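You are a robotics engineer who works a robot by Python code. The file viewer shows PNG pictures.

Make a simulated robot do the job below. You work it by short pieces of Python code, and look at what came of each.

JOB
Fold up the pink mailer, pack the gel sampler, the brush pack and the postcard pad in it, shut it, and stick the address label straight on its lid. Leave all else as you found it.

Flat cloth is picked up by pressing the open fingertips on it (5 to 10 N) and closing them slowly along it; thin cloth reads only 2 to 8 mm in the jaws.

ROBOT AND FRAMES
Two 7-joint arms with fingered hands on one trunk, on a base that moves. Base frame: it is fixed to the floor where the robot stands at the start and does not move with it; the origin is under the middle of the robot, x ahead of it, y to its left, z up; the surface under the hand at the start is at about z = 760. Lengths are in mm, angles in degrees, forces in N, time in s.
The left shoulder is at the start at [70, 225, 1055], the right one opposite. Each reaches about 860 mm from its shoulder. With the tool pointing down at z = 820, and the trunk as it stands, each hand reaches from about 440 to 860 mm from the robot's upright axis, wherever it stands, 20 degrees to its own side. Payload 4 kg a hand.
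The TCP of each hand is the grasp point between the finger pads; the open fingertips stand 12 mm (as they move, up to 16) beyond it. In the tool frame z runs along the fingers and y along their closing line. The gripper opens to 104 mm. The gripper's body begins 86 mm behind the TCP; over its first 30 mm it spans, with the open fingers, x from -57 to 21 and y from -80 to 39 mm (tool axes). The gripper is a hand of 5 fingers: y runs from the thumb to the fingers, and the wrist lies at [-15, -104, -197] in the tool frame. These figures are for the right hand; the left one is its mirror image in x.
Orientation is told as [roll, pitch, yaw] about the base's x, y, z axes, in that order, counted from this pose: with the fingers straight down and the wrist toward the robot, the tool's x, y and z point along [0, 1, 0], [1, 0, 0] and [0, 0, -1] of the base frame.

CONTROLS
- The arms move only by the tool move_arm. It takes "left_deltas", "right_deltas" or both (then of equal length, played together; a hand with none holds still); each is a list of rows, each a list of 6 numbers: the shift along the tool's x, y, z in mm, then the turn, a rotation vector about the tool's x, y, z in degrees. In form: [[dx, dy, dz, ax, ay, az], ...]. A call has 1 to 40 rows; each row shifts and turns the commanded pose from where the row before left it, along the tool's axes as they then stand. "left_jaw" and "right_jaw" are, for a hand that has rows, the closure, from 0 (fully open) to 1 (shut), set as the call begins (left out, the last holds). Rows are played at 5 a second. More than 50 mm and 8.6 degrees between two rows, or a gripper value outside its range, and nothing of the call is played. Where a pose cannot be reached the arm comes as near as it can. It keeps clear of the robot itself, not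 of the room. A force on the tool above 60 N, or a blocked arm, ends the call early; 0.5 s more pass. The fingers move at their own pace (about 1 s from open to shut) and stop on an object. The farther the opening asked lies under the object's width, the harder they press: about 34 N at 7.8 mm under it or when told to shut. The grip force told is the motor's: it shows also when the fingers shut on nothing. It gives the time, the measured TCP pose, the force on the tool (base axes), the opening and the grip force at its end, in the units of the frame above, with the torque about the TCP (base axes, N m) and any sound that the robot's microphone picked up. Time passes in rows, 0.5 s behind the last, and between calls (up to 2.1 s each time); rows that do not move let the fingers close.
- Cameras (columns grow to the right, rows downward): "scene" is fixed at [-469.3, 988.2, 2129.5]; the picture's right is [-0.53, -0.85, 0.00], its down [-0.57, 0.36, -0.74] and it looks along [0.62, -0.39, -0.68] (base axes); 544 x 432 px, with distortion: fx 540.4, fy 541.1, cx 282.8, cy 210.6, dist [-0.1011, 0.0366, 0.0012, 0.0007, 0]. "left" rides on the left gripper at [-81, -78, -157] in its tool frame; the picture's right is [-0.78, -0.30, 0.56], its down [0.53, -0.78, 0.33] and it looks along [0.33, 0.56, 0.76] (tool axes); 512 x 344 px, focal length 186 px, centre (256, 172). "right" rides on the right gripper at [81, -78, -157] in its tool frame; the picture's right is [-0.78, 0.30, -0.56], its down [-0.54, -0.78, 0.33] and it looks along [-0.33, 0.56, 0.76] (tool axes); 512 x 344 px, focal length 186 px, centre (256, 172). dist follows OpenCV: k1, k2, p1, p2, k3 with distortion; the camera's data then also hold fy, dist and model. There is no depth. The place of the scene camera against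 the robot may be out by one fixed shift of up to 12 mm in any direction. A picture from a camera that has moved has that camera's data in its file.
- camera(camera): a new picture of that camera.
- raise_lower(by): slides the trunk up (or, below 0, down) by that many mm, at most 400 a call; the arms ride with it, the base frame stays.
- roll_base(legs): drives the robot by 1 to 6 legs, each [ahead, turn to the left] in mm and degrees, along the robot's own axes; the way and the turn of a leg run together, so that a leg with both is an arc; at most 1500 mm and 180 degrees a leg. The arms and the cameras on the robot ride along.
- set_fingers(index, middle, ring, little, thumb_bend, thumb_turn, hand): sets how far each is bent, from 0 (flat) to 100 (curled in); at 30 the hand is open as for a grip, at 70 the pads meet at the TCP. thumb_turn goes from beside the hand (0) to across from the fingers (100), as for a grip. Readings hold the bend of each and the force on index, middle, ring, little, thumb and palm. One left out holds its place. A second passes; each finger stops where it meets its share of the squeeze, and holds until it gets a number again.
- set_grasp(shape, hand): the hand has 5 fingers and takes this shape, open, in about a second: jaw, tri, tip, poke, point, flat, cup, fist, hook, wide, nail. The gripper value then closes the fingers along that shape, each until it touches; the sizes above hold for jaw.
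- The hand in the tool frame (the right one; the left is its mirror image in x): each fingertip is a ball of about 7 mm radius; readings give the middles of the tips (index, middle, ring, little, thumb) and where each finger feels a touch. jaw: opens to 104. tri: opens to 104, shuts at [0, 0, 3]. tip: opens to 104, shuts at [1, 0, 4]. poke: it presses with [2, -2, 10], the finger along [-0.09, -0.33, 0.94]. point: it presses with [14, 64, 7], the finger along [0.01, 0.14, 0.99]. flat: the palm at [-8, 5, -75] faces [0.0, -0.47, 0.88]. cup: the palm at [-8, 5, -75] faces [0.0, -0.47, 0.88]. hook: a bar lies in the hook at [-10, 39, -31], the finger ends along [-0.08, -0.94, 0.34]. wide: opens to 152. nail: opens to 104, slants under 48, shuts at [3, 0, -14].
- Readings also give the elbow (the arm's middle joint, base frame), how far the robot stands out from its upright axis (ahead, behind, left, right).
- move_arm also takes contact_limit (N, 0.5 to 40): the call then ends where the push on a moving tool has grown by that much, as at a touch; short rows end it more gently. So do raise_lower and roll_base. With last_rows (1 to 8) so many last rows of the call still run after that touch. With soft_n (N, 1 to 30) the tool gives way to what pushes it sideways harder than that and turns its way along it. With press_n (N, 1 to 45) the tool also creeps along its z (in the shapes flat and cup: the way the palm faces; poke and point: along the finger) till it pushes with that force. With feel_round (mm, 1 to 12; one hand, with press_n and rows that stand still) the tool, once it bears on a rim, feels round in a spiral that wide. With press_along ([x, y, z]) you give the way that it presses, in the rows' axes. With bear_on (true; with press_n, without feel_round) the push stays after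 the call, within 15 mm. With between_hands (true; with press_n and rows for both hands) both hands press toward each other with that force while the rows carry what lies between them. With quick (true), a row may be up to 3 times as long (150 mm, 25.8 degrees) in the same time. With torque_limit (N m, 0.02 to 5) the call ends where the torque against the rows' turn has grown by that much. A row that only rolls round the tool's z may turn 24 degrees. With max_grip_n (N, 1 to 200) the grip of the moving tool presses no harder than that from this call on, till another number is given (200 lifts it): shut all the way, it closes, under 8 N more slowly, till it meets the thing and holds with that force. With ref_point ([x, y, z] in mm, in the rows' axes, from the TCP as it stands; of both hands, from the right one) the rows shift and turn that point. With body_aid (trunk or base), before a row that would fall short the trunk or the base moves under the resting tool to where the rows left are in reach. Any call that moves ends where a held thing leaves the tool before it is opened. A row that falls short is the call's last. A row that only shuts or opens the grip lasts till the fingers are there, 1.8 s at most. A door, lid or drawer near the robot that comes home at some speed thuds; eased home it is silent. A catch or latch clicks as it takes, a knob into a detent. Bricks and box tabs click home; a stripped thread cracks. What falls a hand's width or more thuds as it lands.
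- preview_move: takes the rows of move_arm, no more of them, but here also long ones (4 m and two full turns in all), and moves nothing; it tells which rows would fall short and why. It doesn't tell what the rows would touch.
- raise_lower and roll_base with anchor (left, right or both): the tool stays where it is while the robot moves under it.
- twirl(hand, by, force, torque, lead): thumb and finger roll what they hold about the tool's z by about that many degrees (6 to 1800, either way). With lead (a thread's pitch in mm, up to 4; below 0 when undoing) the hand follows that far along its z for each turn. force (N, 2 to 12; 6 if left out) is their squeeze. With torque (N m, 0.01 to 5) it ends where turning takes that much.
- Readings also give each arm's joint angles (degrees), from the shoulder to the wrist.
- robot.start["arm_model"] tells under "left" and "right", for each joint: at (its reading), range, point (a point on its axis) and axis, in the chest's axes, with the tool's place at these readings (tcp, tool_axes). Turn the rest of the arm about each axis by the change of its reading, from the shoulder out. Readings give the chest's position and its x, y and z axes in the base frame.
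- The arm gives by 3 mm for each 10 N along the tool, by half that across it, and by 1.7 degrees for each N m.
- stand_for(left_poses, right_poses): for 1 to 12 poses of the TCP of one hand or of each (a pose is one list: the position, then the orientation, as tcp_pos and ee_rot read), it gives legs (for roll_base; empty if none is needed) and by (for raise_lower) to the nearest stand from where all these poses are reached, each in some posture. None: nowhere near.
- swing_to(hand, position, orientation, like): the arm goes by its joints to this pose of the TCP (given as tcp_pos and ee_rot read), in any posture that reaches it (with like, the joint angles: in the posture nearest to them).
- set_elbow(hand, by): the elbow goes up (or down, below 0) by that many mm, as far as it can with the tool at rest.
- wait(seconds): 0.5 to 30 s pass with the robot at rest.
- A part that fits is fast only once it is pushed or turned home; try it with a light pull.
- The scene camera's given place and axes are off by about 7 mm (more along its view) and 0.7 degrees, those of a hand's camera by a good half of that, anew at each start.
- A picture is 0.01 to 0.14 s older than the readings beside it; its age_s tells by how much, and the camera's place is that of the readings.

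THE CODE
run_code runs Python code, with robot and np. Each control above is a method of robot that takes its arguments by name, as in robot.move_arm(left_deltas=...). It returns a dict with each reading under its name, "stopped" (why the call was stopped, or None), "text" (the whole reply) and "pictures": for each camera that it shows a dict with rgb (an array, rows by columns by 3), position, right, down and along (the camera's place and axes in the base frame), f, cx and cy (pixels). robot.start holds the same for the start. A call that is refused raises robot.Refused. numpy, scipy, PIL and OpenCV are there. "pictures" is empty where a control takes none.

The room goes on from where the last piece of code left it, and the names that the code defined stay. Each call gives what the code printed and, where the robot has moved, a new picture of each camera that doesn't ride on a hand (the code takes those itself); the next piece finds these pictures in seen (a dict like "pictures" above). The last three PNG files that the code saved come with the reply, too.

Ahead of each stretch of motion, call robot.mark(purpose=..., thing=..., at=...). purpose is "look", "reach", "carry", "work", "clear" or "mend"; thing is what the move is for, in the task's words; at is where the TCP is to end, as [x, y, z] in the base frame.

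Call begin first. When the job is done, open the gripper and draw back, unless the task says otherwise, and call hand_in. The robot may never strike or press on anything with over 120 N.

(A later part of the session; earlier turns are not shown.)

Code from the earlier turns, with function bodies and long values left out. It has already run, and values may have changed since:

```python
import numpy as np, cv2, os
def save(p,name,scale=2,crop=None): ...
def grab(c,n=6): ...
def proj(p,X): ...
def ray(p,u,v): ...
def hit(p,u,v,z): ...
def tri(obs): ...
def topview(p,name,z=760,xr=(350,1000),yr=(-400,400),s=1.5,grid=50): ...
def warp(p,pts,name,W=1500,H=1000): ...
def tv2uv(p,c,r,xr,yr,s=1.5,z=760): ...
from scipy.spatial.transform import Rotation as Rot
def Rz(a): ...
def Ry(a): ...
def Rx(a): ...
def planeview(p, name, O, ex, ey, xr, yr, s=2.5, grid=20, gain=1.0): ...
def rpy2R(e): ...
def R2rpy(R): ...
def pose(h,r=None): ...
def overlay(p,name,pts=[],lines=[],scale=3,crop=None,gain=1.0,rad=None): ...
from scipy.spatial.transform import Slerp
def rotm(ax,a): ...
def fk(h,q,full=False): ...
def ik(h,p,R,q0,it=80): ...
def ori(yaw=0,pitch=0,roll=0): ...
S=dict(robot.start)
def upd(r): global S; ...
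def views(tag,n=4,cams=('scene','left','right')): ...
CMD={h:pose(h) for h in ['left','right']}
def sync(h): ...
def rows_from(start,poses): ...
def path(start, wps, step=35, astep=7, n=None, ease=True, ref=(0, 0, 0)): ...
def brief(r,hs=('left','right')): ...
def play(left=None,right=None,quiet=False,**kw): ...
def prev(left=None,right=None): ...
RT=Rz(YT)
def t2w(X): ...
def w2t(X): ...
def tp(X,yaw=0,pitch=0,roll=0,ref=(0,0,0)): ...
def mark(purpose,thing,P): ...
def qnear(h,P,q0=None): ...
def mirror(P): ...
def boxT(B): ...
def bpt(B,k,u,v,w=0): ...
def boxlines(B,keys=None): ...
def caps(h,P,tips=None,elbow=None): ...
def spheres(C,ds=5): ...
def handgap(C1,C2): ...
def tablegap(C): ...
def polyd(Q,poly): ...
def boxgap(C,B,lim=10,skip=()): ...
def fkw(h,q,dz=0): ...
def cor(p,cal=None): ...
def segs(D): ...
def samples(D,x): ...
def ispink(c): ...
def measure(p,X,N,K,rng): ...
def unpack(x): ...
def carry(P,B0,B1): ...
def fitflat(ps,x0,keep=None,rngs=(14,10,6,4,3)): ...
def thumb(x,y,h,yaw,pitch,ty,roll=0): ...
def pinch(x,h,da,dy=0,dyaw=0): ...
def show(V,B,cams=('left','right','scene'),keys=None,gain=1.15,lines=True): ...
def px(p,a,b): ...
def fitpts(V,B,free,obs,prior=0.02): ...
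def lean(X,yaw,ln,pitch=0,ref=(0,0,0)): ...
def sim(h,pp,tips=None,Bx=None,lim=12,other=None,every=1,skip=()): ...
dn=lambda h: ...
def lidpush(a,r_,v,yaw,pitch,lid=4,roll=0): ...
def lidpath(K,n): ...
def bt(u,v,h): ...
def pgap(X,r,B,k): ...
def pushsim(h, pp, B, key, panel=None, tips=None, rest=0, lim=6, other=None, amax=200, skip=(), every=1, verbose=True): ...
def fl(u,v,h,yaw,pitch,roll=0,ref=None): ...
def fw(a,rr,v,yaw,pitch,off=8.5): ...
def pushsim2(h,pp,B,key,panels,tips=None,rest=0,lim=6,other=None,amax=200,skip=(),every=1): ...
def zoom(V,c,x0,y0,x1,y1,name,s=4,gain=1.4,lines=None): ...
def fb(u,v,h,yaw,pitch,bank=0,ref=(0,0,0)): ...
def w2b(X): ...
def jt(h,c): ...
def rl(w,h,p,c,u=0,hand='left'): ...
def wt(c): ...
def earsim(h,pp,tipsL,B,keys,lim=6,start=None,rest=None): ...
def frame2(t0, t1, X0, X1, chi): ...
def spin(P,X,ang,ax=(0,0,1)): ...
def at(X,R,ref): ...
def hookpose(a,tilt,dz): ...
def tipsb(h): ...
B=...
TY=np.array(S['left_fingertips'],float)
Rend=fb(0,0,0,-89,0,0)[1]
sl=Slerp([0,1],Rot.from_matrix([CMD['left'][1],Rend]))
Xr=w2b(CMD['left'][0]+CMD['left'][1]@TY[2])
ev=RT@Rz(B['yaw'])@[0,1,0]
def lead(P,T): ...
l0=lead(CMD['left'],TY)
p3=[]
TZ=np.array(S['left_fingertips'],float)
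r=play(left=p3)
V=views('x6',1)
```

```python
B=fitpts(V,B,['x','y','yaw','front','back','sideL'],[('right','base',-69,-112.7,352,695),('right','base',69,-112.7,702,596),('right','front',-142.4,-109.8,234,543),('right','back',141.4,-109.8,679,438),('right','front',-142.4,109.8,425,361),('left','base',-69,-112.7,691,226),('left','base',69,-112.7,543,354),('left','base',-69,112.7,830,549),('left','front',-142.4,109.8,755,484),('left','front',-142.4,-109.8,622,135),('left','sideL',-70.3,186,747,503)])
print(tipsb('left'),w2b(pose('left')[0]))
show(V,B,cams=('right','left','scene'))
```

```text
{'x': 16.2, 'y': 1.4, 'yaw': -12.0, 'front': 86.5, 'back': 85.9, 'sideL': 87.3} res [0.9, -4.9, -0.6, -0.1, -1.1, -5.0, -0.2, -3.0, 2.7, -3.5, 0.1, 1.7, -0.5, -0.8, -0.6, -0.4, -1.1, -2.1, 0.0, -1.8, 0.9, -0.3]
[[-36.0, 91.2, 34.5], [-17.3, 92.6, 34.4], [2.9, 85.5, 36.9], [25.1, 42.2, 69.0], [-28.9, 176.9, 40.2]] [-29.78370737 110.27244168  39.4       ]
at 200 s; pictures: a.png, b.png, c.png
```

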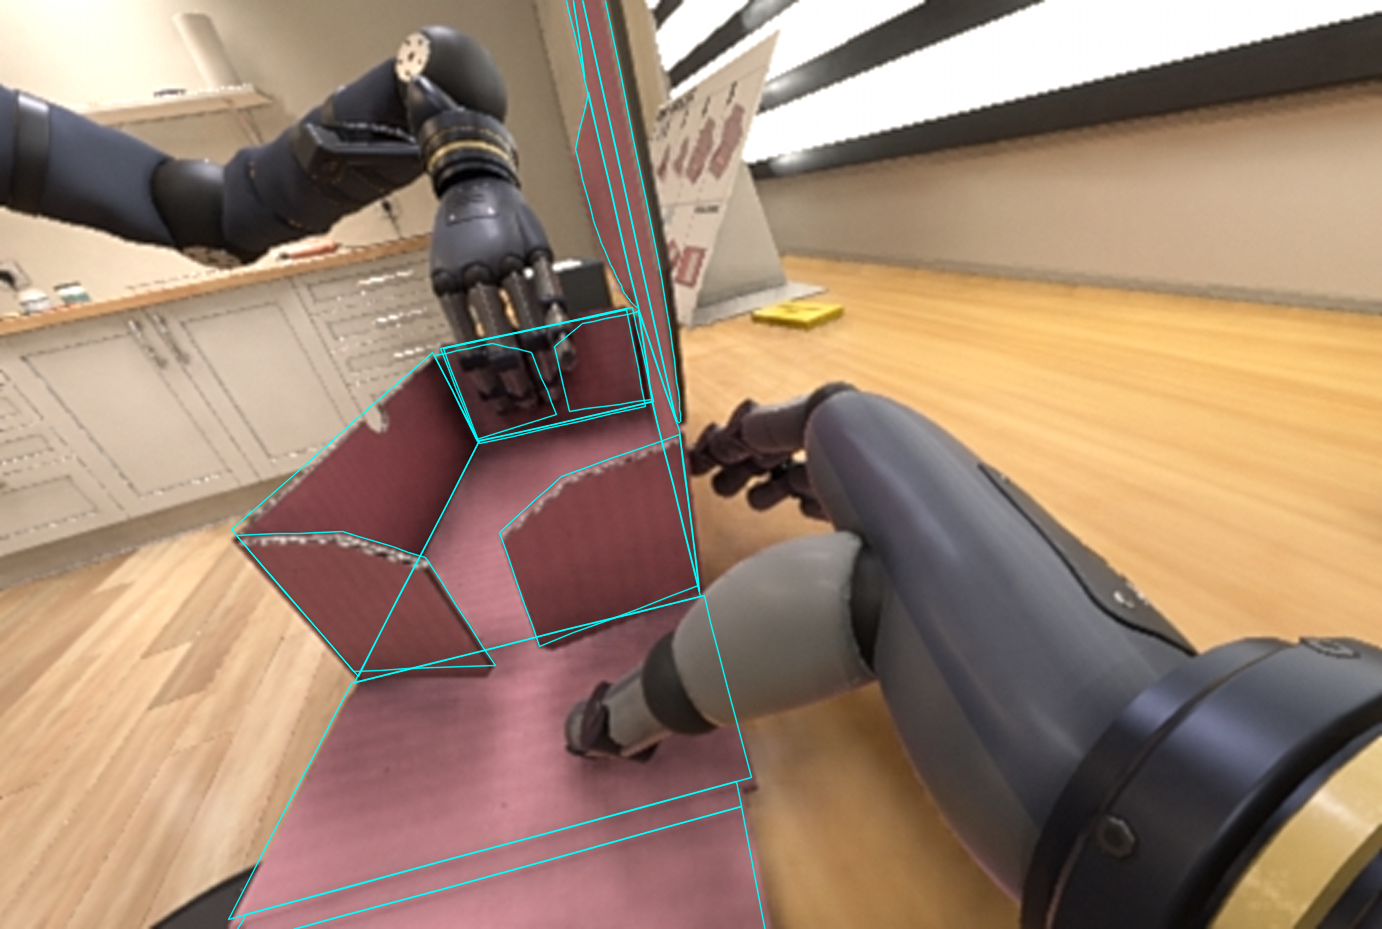

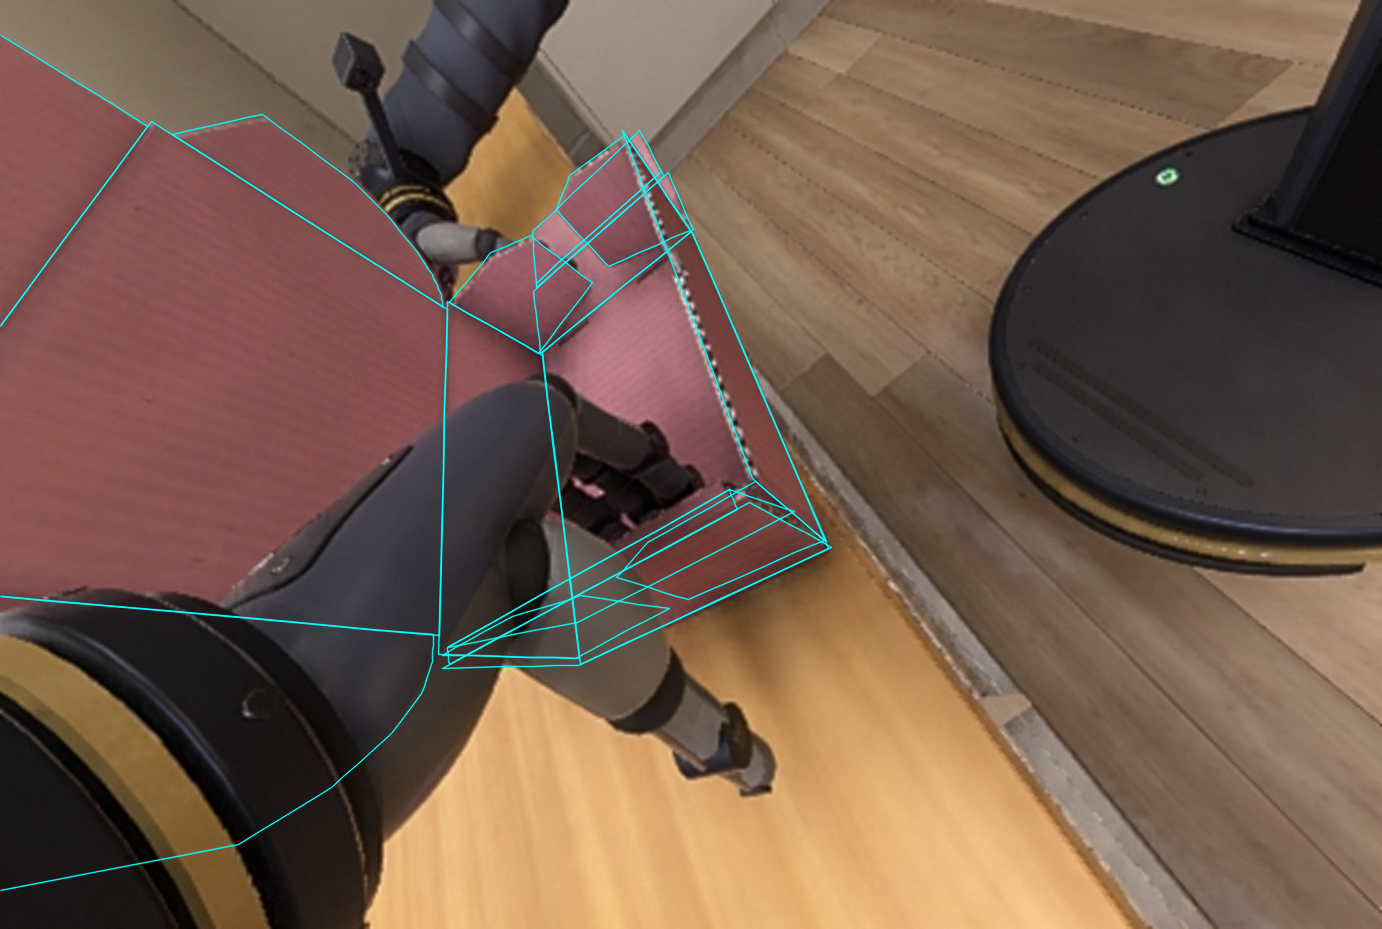

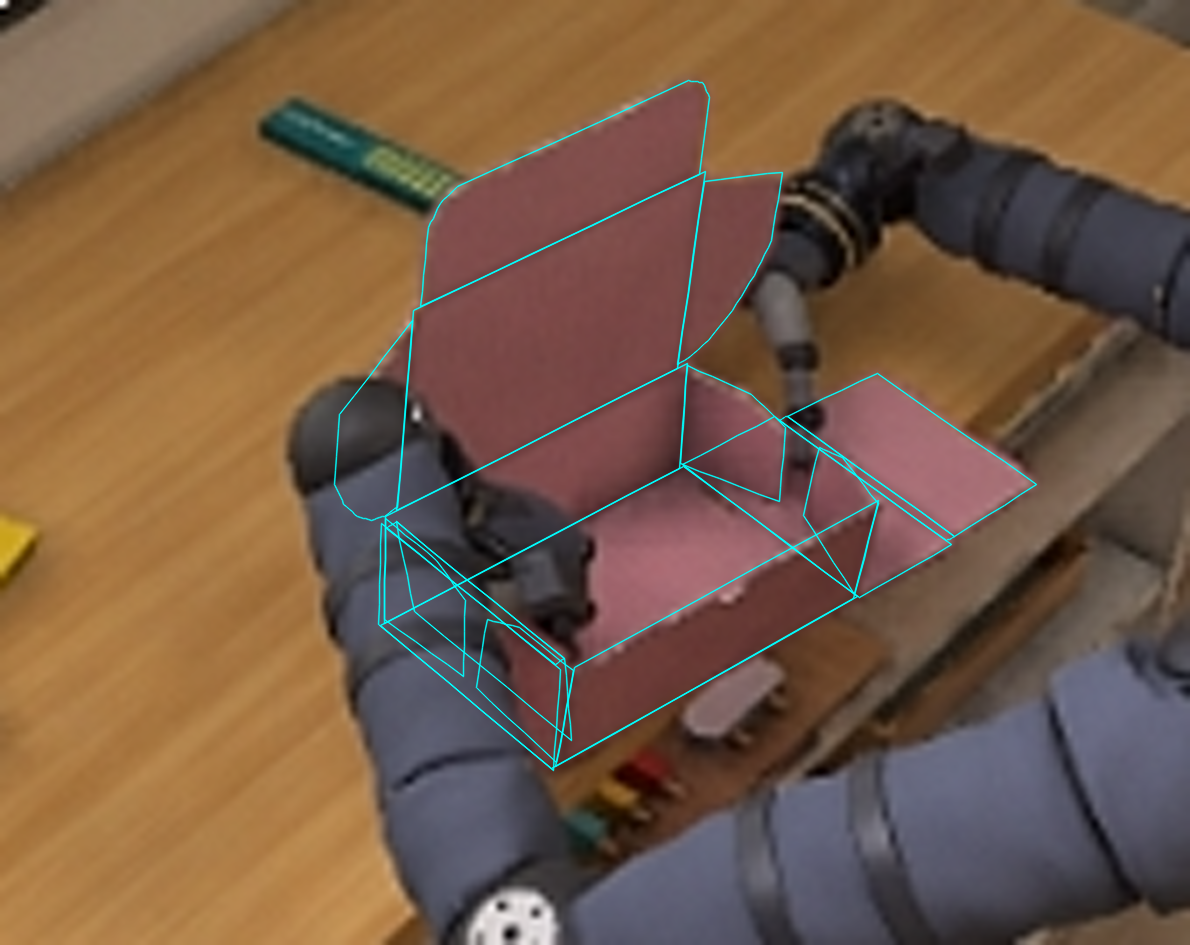

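```python
r=play(left=[CMD['left']]*3,left_jaw=1,max_grip_n=22);print(tipsb('left'),r['left_bend'],r['left_grasp_force'])
print([l for l in r['text'].split('\n') if 'sound' in l.lower() or 'click' in l.lower()])
V=views('x7',1);B.update(sideL=90,rollL=180);show(V,B,cams=('right','left'))
```

```text
t 203.5 stopped None
  left tcp [629.1  47.3 797.9] T [ 10.7 115.3  37.6] err [-0.2  1.9 -0.4] 0.5 F [0.7 1.5 0.3] w 16.9 ff [8.1, 4.3, 2.6, 0.0, 17.0, 0.0] q [50, 33, -53, 87, 88, -80, -59]
  right tcp [ 742.  -174.9  785. ] T [  52.8 -130.3   24.7] err [2.1 0.2 7.7] 0.3 F [ 0.7  1.5 13.9] w 98.7 ff [0.1, 0.0, 0.0, 0.0, 13.7, 0.0] q [37, 20, -15, 50, 102, -88, -45]
   left_mean force [-0.02, -2.24, 0.25]
   left_touch [[-5.7, 10.6, 3.1], [10.8, 10.8, 3.4], [26.7, 12.7, 0.9], None, [0.1, -1.9, 1.2]]
   right_mean force [-0.04, 2.77, 13.55]
   right_touch [None, None, None, None, [4.7, -60.8, 8.0]]
   left joints allow a turn about the tool's z of [130.0, -140.0]
[[-33.5, 95.7, 34.2], [-17.9, 95.1, 34.7], [-1.2, 95.0, 37.6], [16.7, 73.9, 48.5], [-29.6, 117.4, 36.9]] [65.0, 64.0, 63.0, 46.0, 65.0, 100.0] 22.2
[]
at 203 s; pictures: scene, a.png, b.png
```

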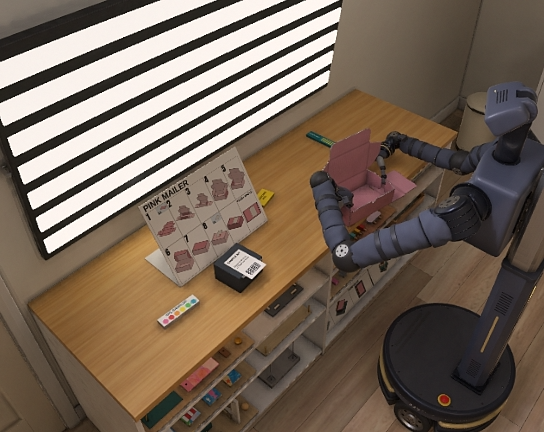

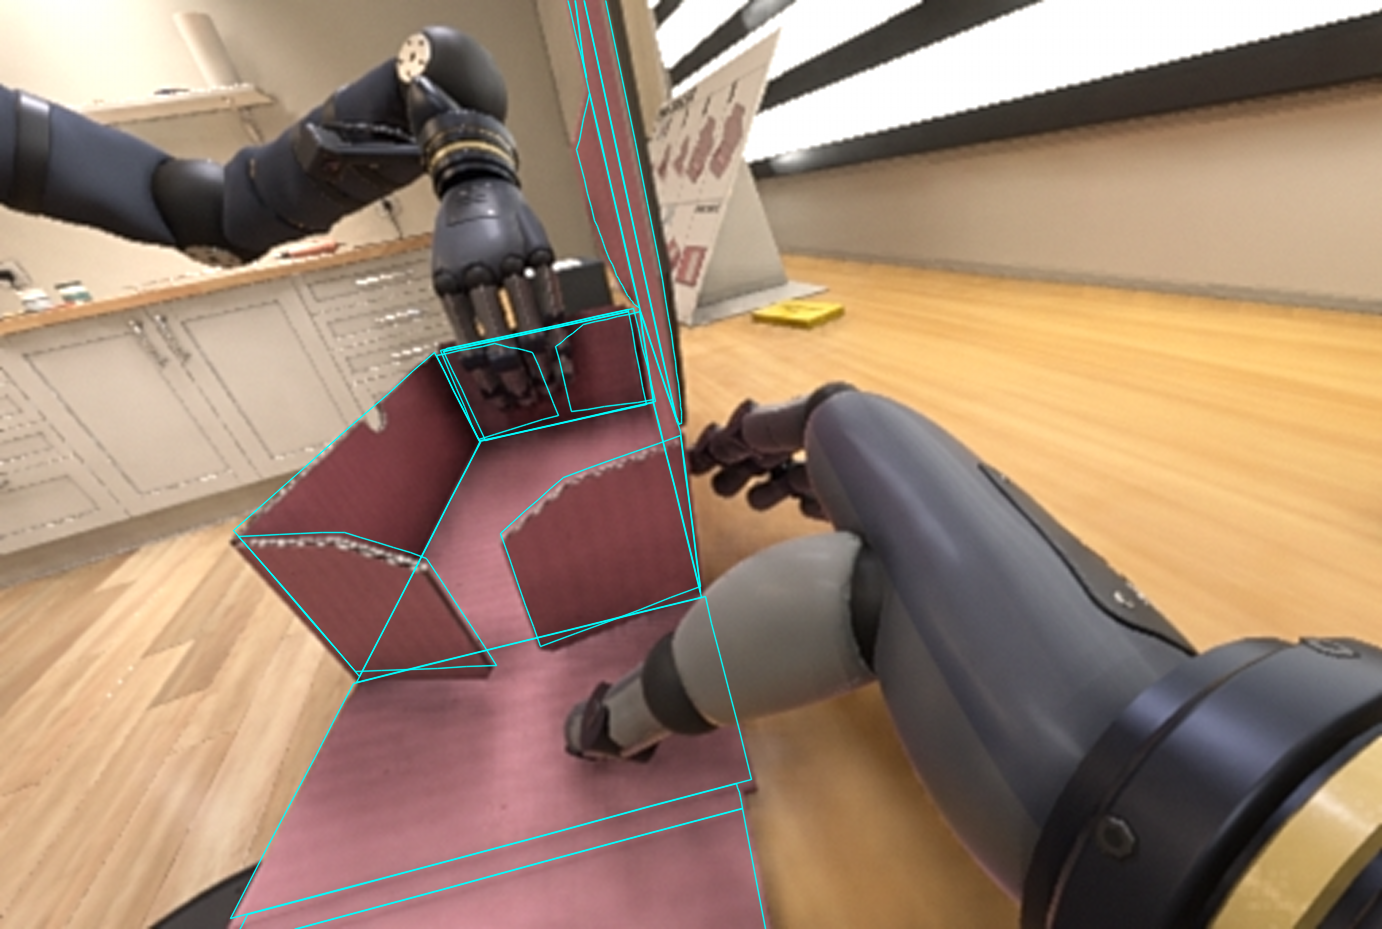

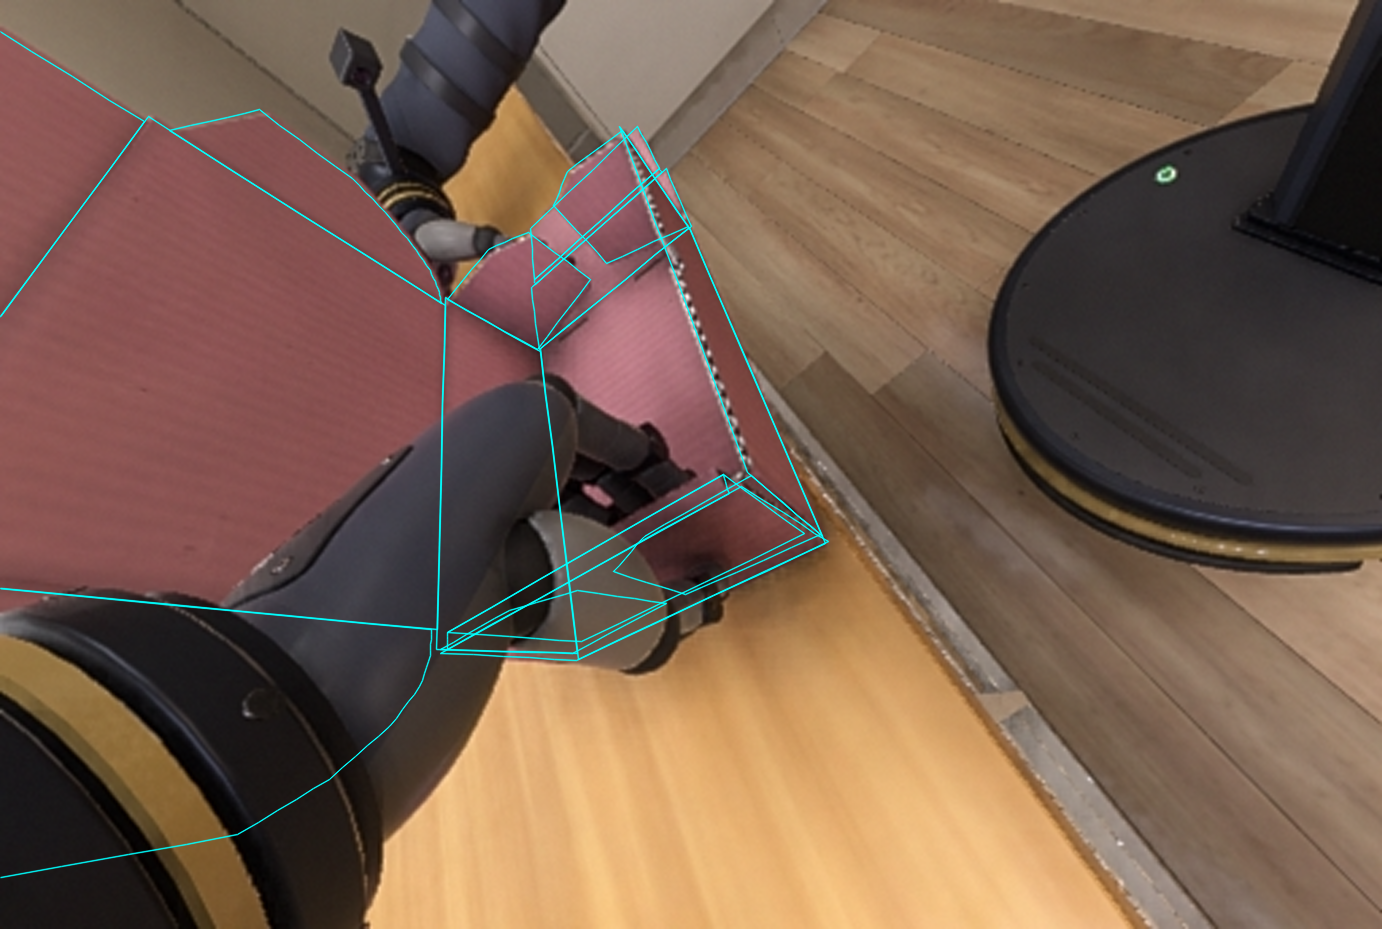

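```python
print(r['text'])
Vr=grab('right',5);Vr.update(cam='right',tag='x7',tips=V['right']['tips'],tcp=V['right']['tcp'],disp=(0,0,2.7))
Vl=grab('left',5);Vl.update(cam='left',tag='x7',tips=V['left']['tips'],tcp=V['left']['tcp'],disp=(0,0,2.7))
V2_=dict(V,right=Vr,left=Vl)
zoom(V2_,'right',410,290,690,470,'a.png',4.5,2.6);zoom(V2_,'left',660,420,860,600,'b.png',5.5,2.2)
```

```text
time: 203.5
left_tcp_pos: [629.1, 47.3, 797.9]
left_ee_rot: [-0.5, 0.0, -80.9]
left_contact_force: [0.2, 1.6, 0.3]
left_mean force: [-0.02, -2.24, 0.25]
left_wrist_torque: [0.0, 0.04, -0.06]
left_width: 16.9
left_grasp_force: 22.2
left_shape: jaw
left_bend: [65.0, 64.0, 63.0, 46.0, 65.0, 100.0]
left_finger forces: [8.1, 4.3, 2.6, 0.0, 17.0, 0.0]
left_fingertips: [[-5.4, 14.3, 3.4], [10.1, 15.9, 2.8], [26.8, 17.2, -0.2], [43.1, 39.4, -11.3], [0.0, -7.1, 0.7]]
left_touch: [[-5.7, 10.6, 3.1], [10.8, 10.8, 3.4], [26.7, 12.7, 0.9], -, [0.1, -1.9, 1.2]]
left_joint angles: [49.8, 33.4, -52.8, 87.0, 88.1, -79.5, -59.1]
left_elbow: [339.0, 253.1, 962.9]
right_tcp_pos: [742.0, -174.9, 785.0]
right_ee_rot: [53.9, -20.7, 63.9]
right_contact_force: [0.2, 1.6, 13.9]
right_mean force: [-0.04, 2.77, 13.55]
right_wrist_torque: [-0.59, 0.43, -0.07]
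right_width: 98.7
right_grasp_force: 0.0
right_shape: wide
right_bend: [36.0, 36.0, 36.0, 37.0, 36.0, 80.0]
right_finger forces: [0.1, 0.0, 0.0, 0.0, 13.7, 0.0]
right_fingertips: [[6.1, 50.7, 5.0], [-10.8, 50.3, 3.2], [-26.7, 51.9, -0.4], [-42.8, 51.8, -16.4], [10.3, -54.9, 0.8]]
right_touch: [-, -, -, -, [4.7, -60.8, 8.0]]
right_joint angles: [36.6, 20.0, -15.0, 49.6, 101.9, -88.4, -44.7]
right_elbow: [536.2, -444.8, 895.1]
left joints allow a turn about the tool's z of: [130.0, -140.0]
trunk travel left (down, up): [-629.0, 311.0]
robot x, y, heading: [178.9, -207.8, 17.7]
stands out: [639.0, 270.0, 476.0, 401.0]
chest position: [176.1, -209.2, 1133.9]
chest axes: [[0.9527, 0.3039, 0.0011], [-0.3039, 0.9527, -0.001], [-0.0013, 0.0006, 1.0]]
at 203 s; pictures: a.png, b.png
```

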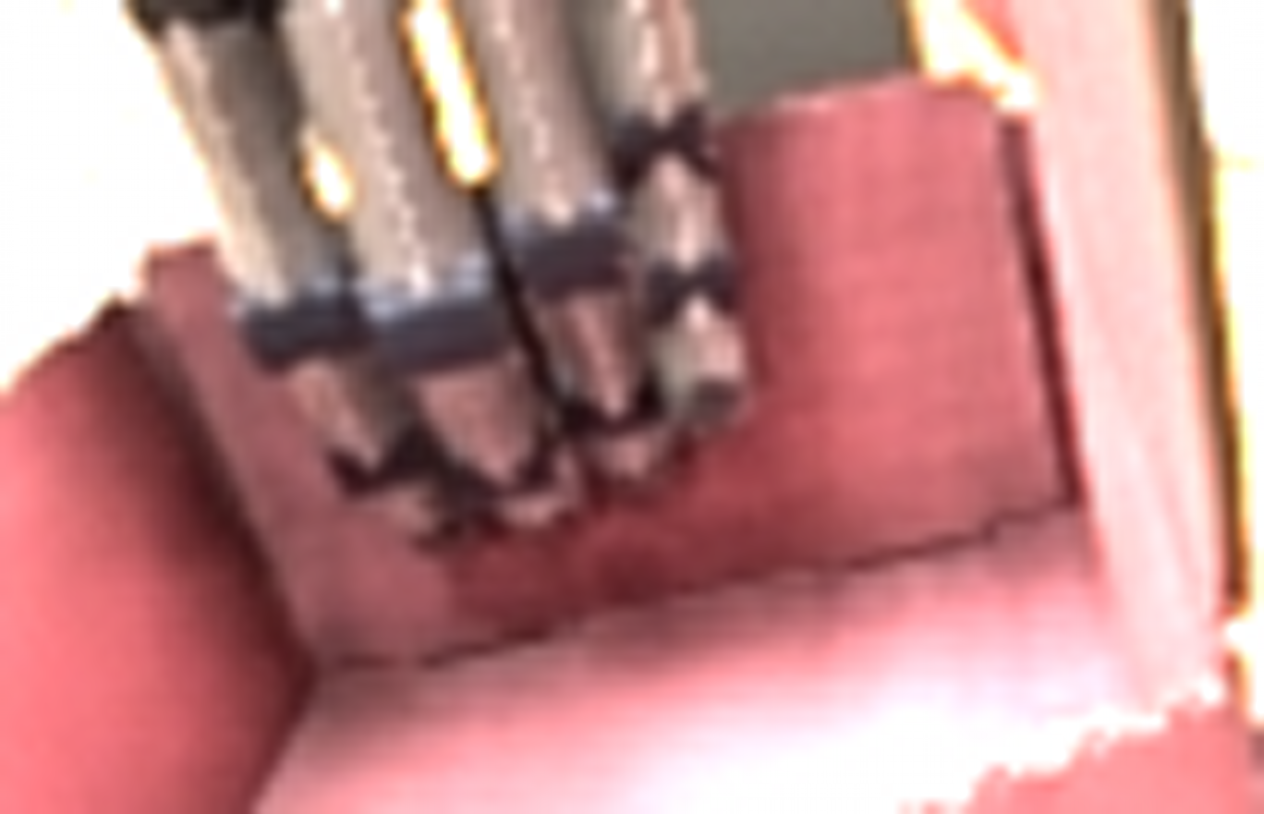

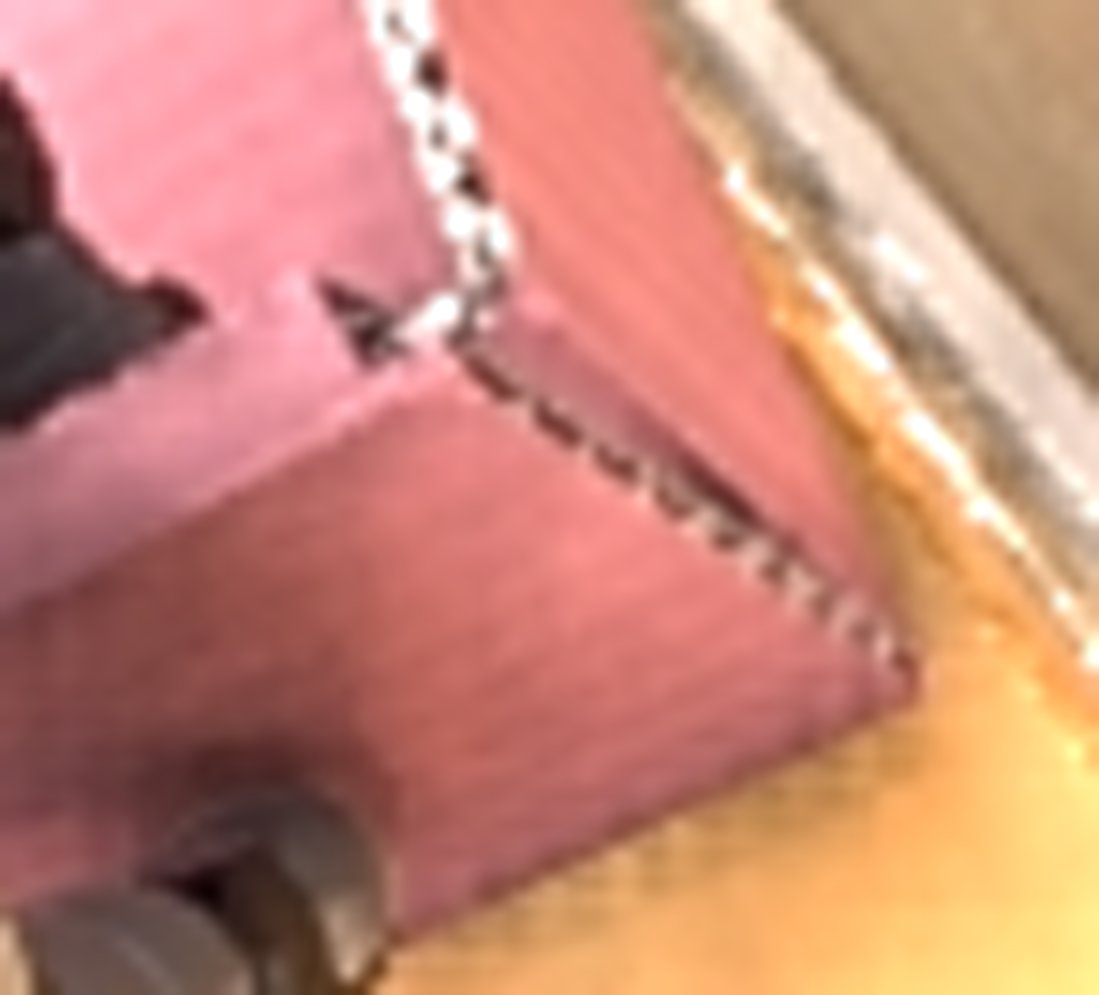

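```python
r=play(left=[CMD['left']]*4,left_jaw=1,max_grip_n=34);print(tipsb('left'),r['left_bend'],r['left_grasp_force'])
print([l for l in r['text'].split('\n') if 'sound' in l.lower() or 'click' in l.lower()])
```

```text
t 204.4 stopped None
  left tcp [628.8  47.6 798.2] T [ 10.5 115.7  37.9] err [-0.4  2.2 -0.1] 0.5 F [-0.7  4.5 -0.3] w 13.6 ff [13.6, 7.3, 3.8, 0.0, 28.8, 0.0] q [50, 33, -53, 87, 88, -80, -59]
  right tcp [ 741.9 -175.   785.2] T [  52.7 -130.4   24.9] err [1.9 0.1 7.9] 0.3 F [ 1.   1.8 13.5] w 98.8 ff [0.1, 0.0, 0.0, 0.0, 13.9, 0.1] q [37, 20, -15, 50, 102, -88, -45]
   left_mean force [-0.94, 3.06, -0.17]
   left_touch [[-6.8, 8.6, 2.9], [11.7, 9.9, 3.0], [27.9, 11.2, 0.6], None, [-0.6, -1.1, 0.5]]
   right_mean force [0.52, 1.89, 13.41]
   right_touch [None, None, None, None, [3.8, -61.7, 6.7]]
   left joints allow a turn about the tool's z of [130.0, -140.0]
[[-35.1, 97.6, 35.0], [-17.2, 96.0, 34.6], [-0.7, 96.6, 37.5], [15.4, 76.0, 48.6], [-30.8, 116.0, 36.9]] [66.0, 65.0, 64.0, 47.0, 67.0, 100.0] 34.4
[]
at 204 s; pictures: scene
```

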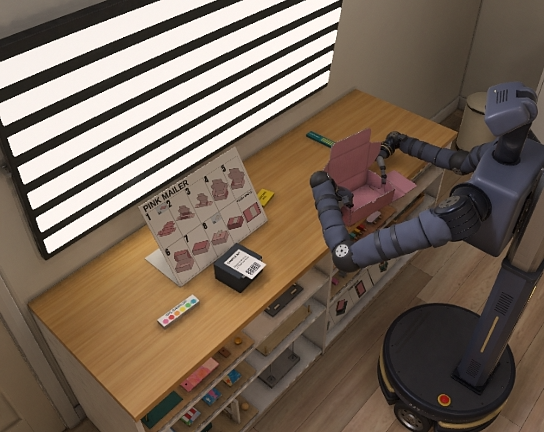

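```python
P4=(CMD['left'][0]+RT@Rz(B['yaw'])@[10,-1.5,-19],CMD['left'][1])
r=play(left=[CMD['left']]+path(CMD['left'],[P4],n=3,ease=False),left_jaw=0.85);print(tipsb('left'),r['left_bend'],r['left_grasp_force'])
V=views('x8',2);show(V,B,cams=('right','left'));zoom(V,'right',410,290,690,470,'c.png',4.5,2.6)
```

```text
t 206.6 stopped None
  left tcp [639.   48.9 780. ] T [ 20.6 113.9  19.7] err [0.3 4.  0.7] 0.4 F [-0.6  4.8  2.7] w 17.3 ff [2.8, 0.9, 0.2, 0.1, 7.9, 0.0] q [50, 31, -53, 83, 87, -78, -62]
  right tcp [ 741.9 -175.   785.2] T [  52.7 -130.4   24.9] err [1.9 0.1 7.9] 0.3 F [ 2.   1.3 14.3] w 98.8 ff [0.3, 0.0, 0.1, 0.1, 13.8, 0.0] q [37, 20, -15, 50, 102, -88, -45]
   left_touch [[-4.9, 8.0, 4.1], [10.7, 9.0, 2.4], None, None, [-0.8, -3.9, 2.4]]
   right_touch [[9.6, 48.2, 7.6], None, None, None, [3.7, -61.9, 6.7]]
   left joints allow a turn about the tool's z of [120.0, -140.0]
[[-22.9, 96.8, 16.8], [-6.9, 96.3, 16.4], [10.0, 95.8, 19.9], [25.0, 96.1, 31.3], [-20.3, 119.6, 17.6]] [66.0, 64.0, 63.0, 64.0, 63.0, 100.0] 11.3
at 207 s; pictures: scene, a.png, b.png, c.png
```

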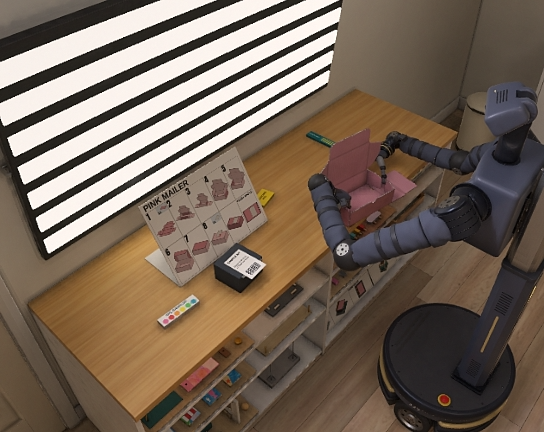

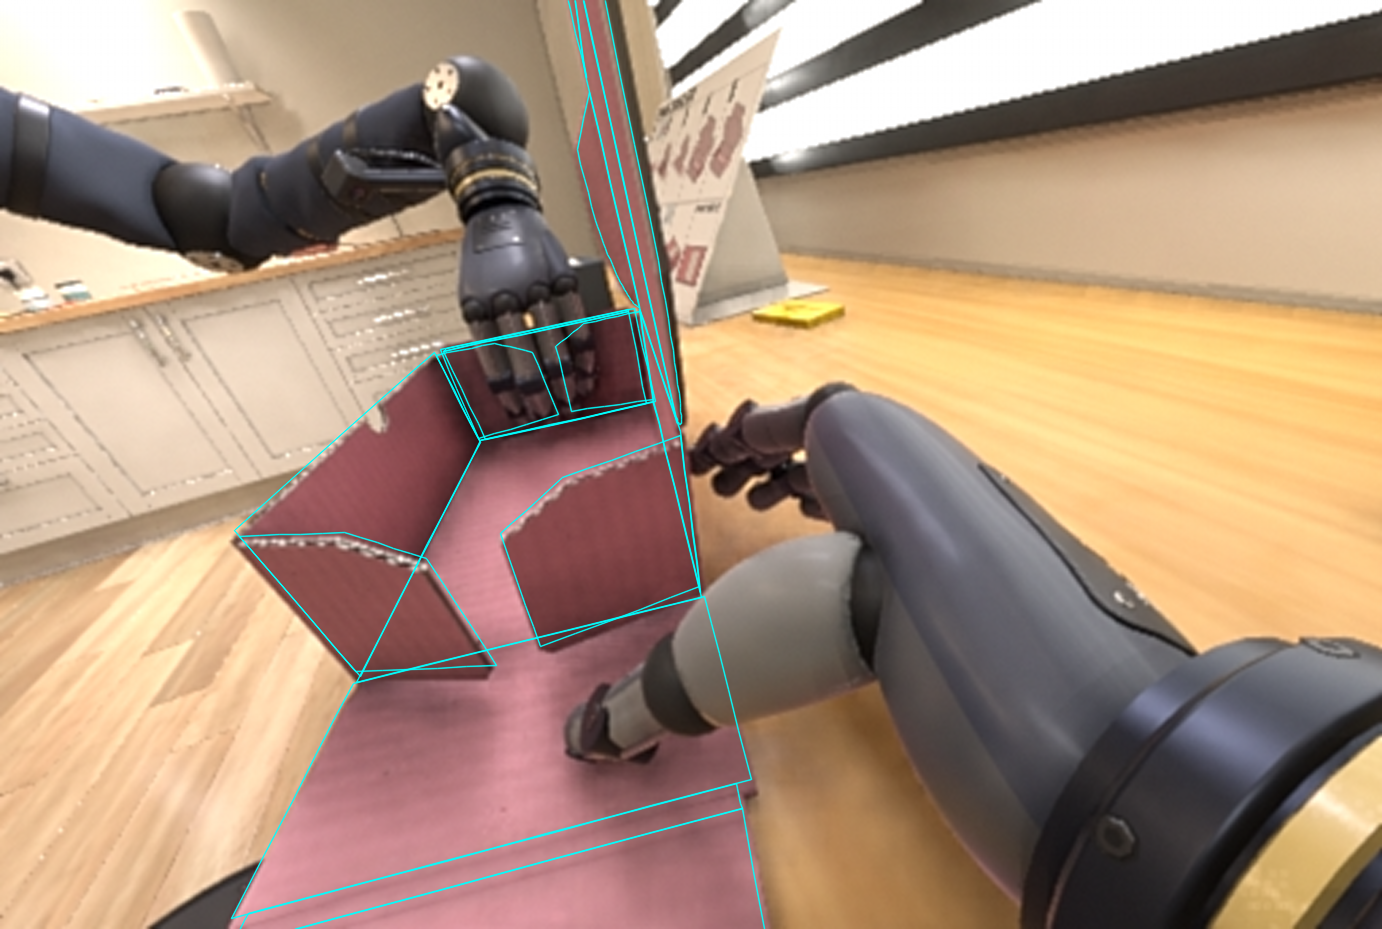

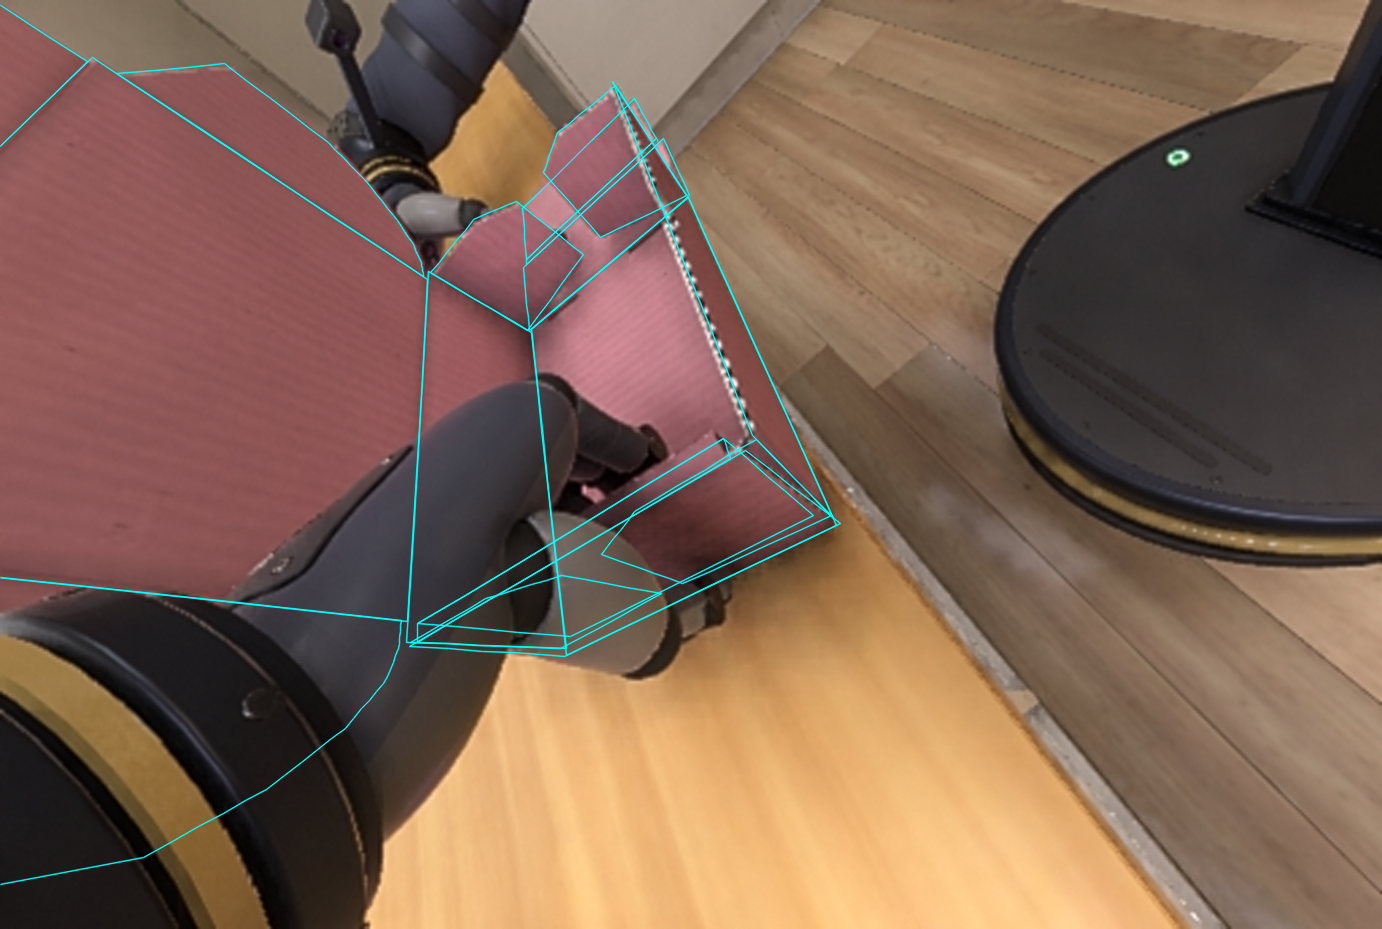

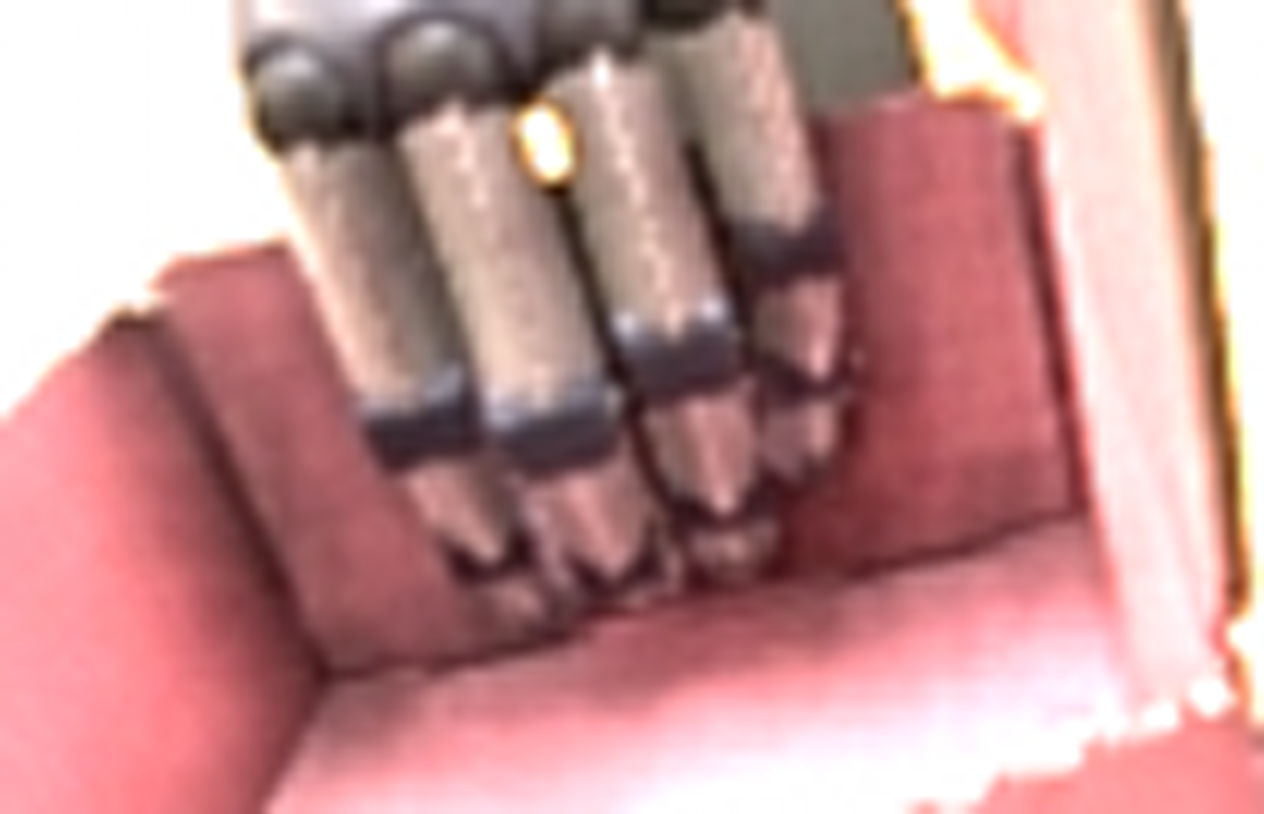

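```python
P5=(CMD['left'][0]+RT@Rz(B['yaw'])@[0,2.5,-1],CMD['left'][1])
r=play(left=[P5]*5,left_jaw=1,max_grip_n=34);print(tipsb('left'),r['left_bend'],r['left_grasp_force'])
print([l for l in r['text'].split('\n') if 'sound' in l.lower() or 'click' in l.lower()])
V=views('x9',3);zoom(V,'right',410,290,690,470,'c.png',4.5,2.6) if 'disp' in V['right'] else None
show(V,B,cams=('right','left'));zoom(V,'right',410,290,690,470,'c.png',4.5,2.6)
```

```text
t 208.2 stopped None
  left tcp [638.   48.9 778.3] T [ 19.6 114.2  18. ] err [-1.2  1.9  0. ] 0.4 F [-1.7  3.4  3. ] w 11.7 ff [13.8, 6.8, 3.5, 2.6, 29.8, 0.1] q [49, 32, -53, 83, 87, -78, -62]
  right tcp [ 741.1 -176.9  786.2] T [  51.4 -132.    25.9] err [ 0.6 -1.4  8.9] 0.3 F [ 1.9  1.7 13.6] w 98.5 ff [0.5, 0.1, 0.0, 0.1, 13.8, 0.0] q [37, 20, -15, 50, 102, -88, -45]
   left_mean force [-3.15, 2.52, 3.08]
   left_touch [[-3.3, 7.1, 1.6], [10.1, 7.4, 2.9], [27.9, 8.4, -0.4], [43.9, 10.4, -11.5], [-0.2, -1.2, 0.3]]
   right_mean force [1.27, 2.05, 13.97]
   right_touch [[10.2, 48.2, 7.3], None, None, None, [3.5, -61.5, 7.1]]
   left joints allow a turn about the tool's z of [120.0, -140.0]
[[-22.6, 99.3, 16.6], [-8.8, 98.7, 15.0], [8.7, 98.9, 19.4], [23.9, 99.0, 29.6], [-20.8, 116.9, 17.5]] [68.0, 66.0, 65.0, 66.0, 67.0, 100.0] 34.0
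[]
at 208 s; pictures: scene, a.png, b.png, c.png
```

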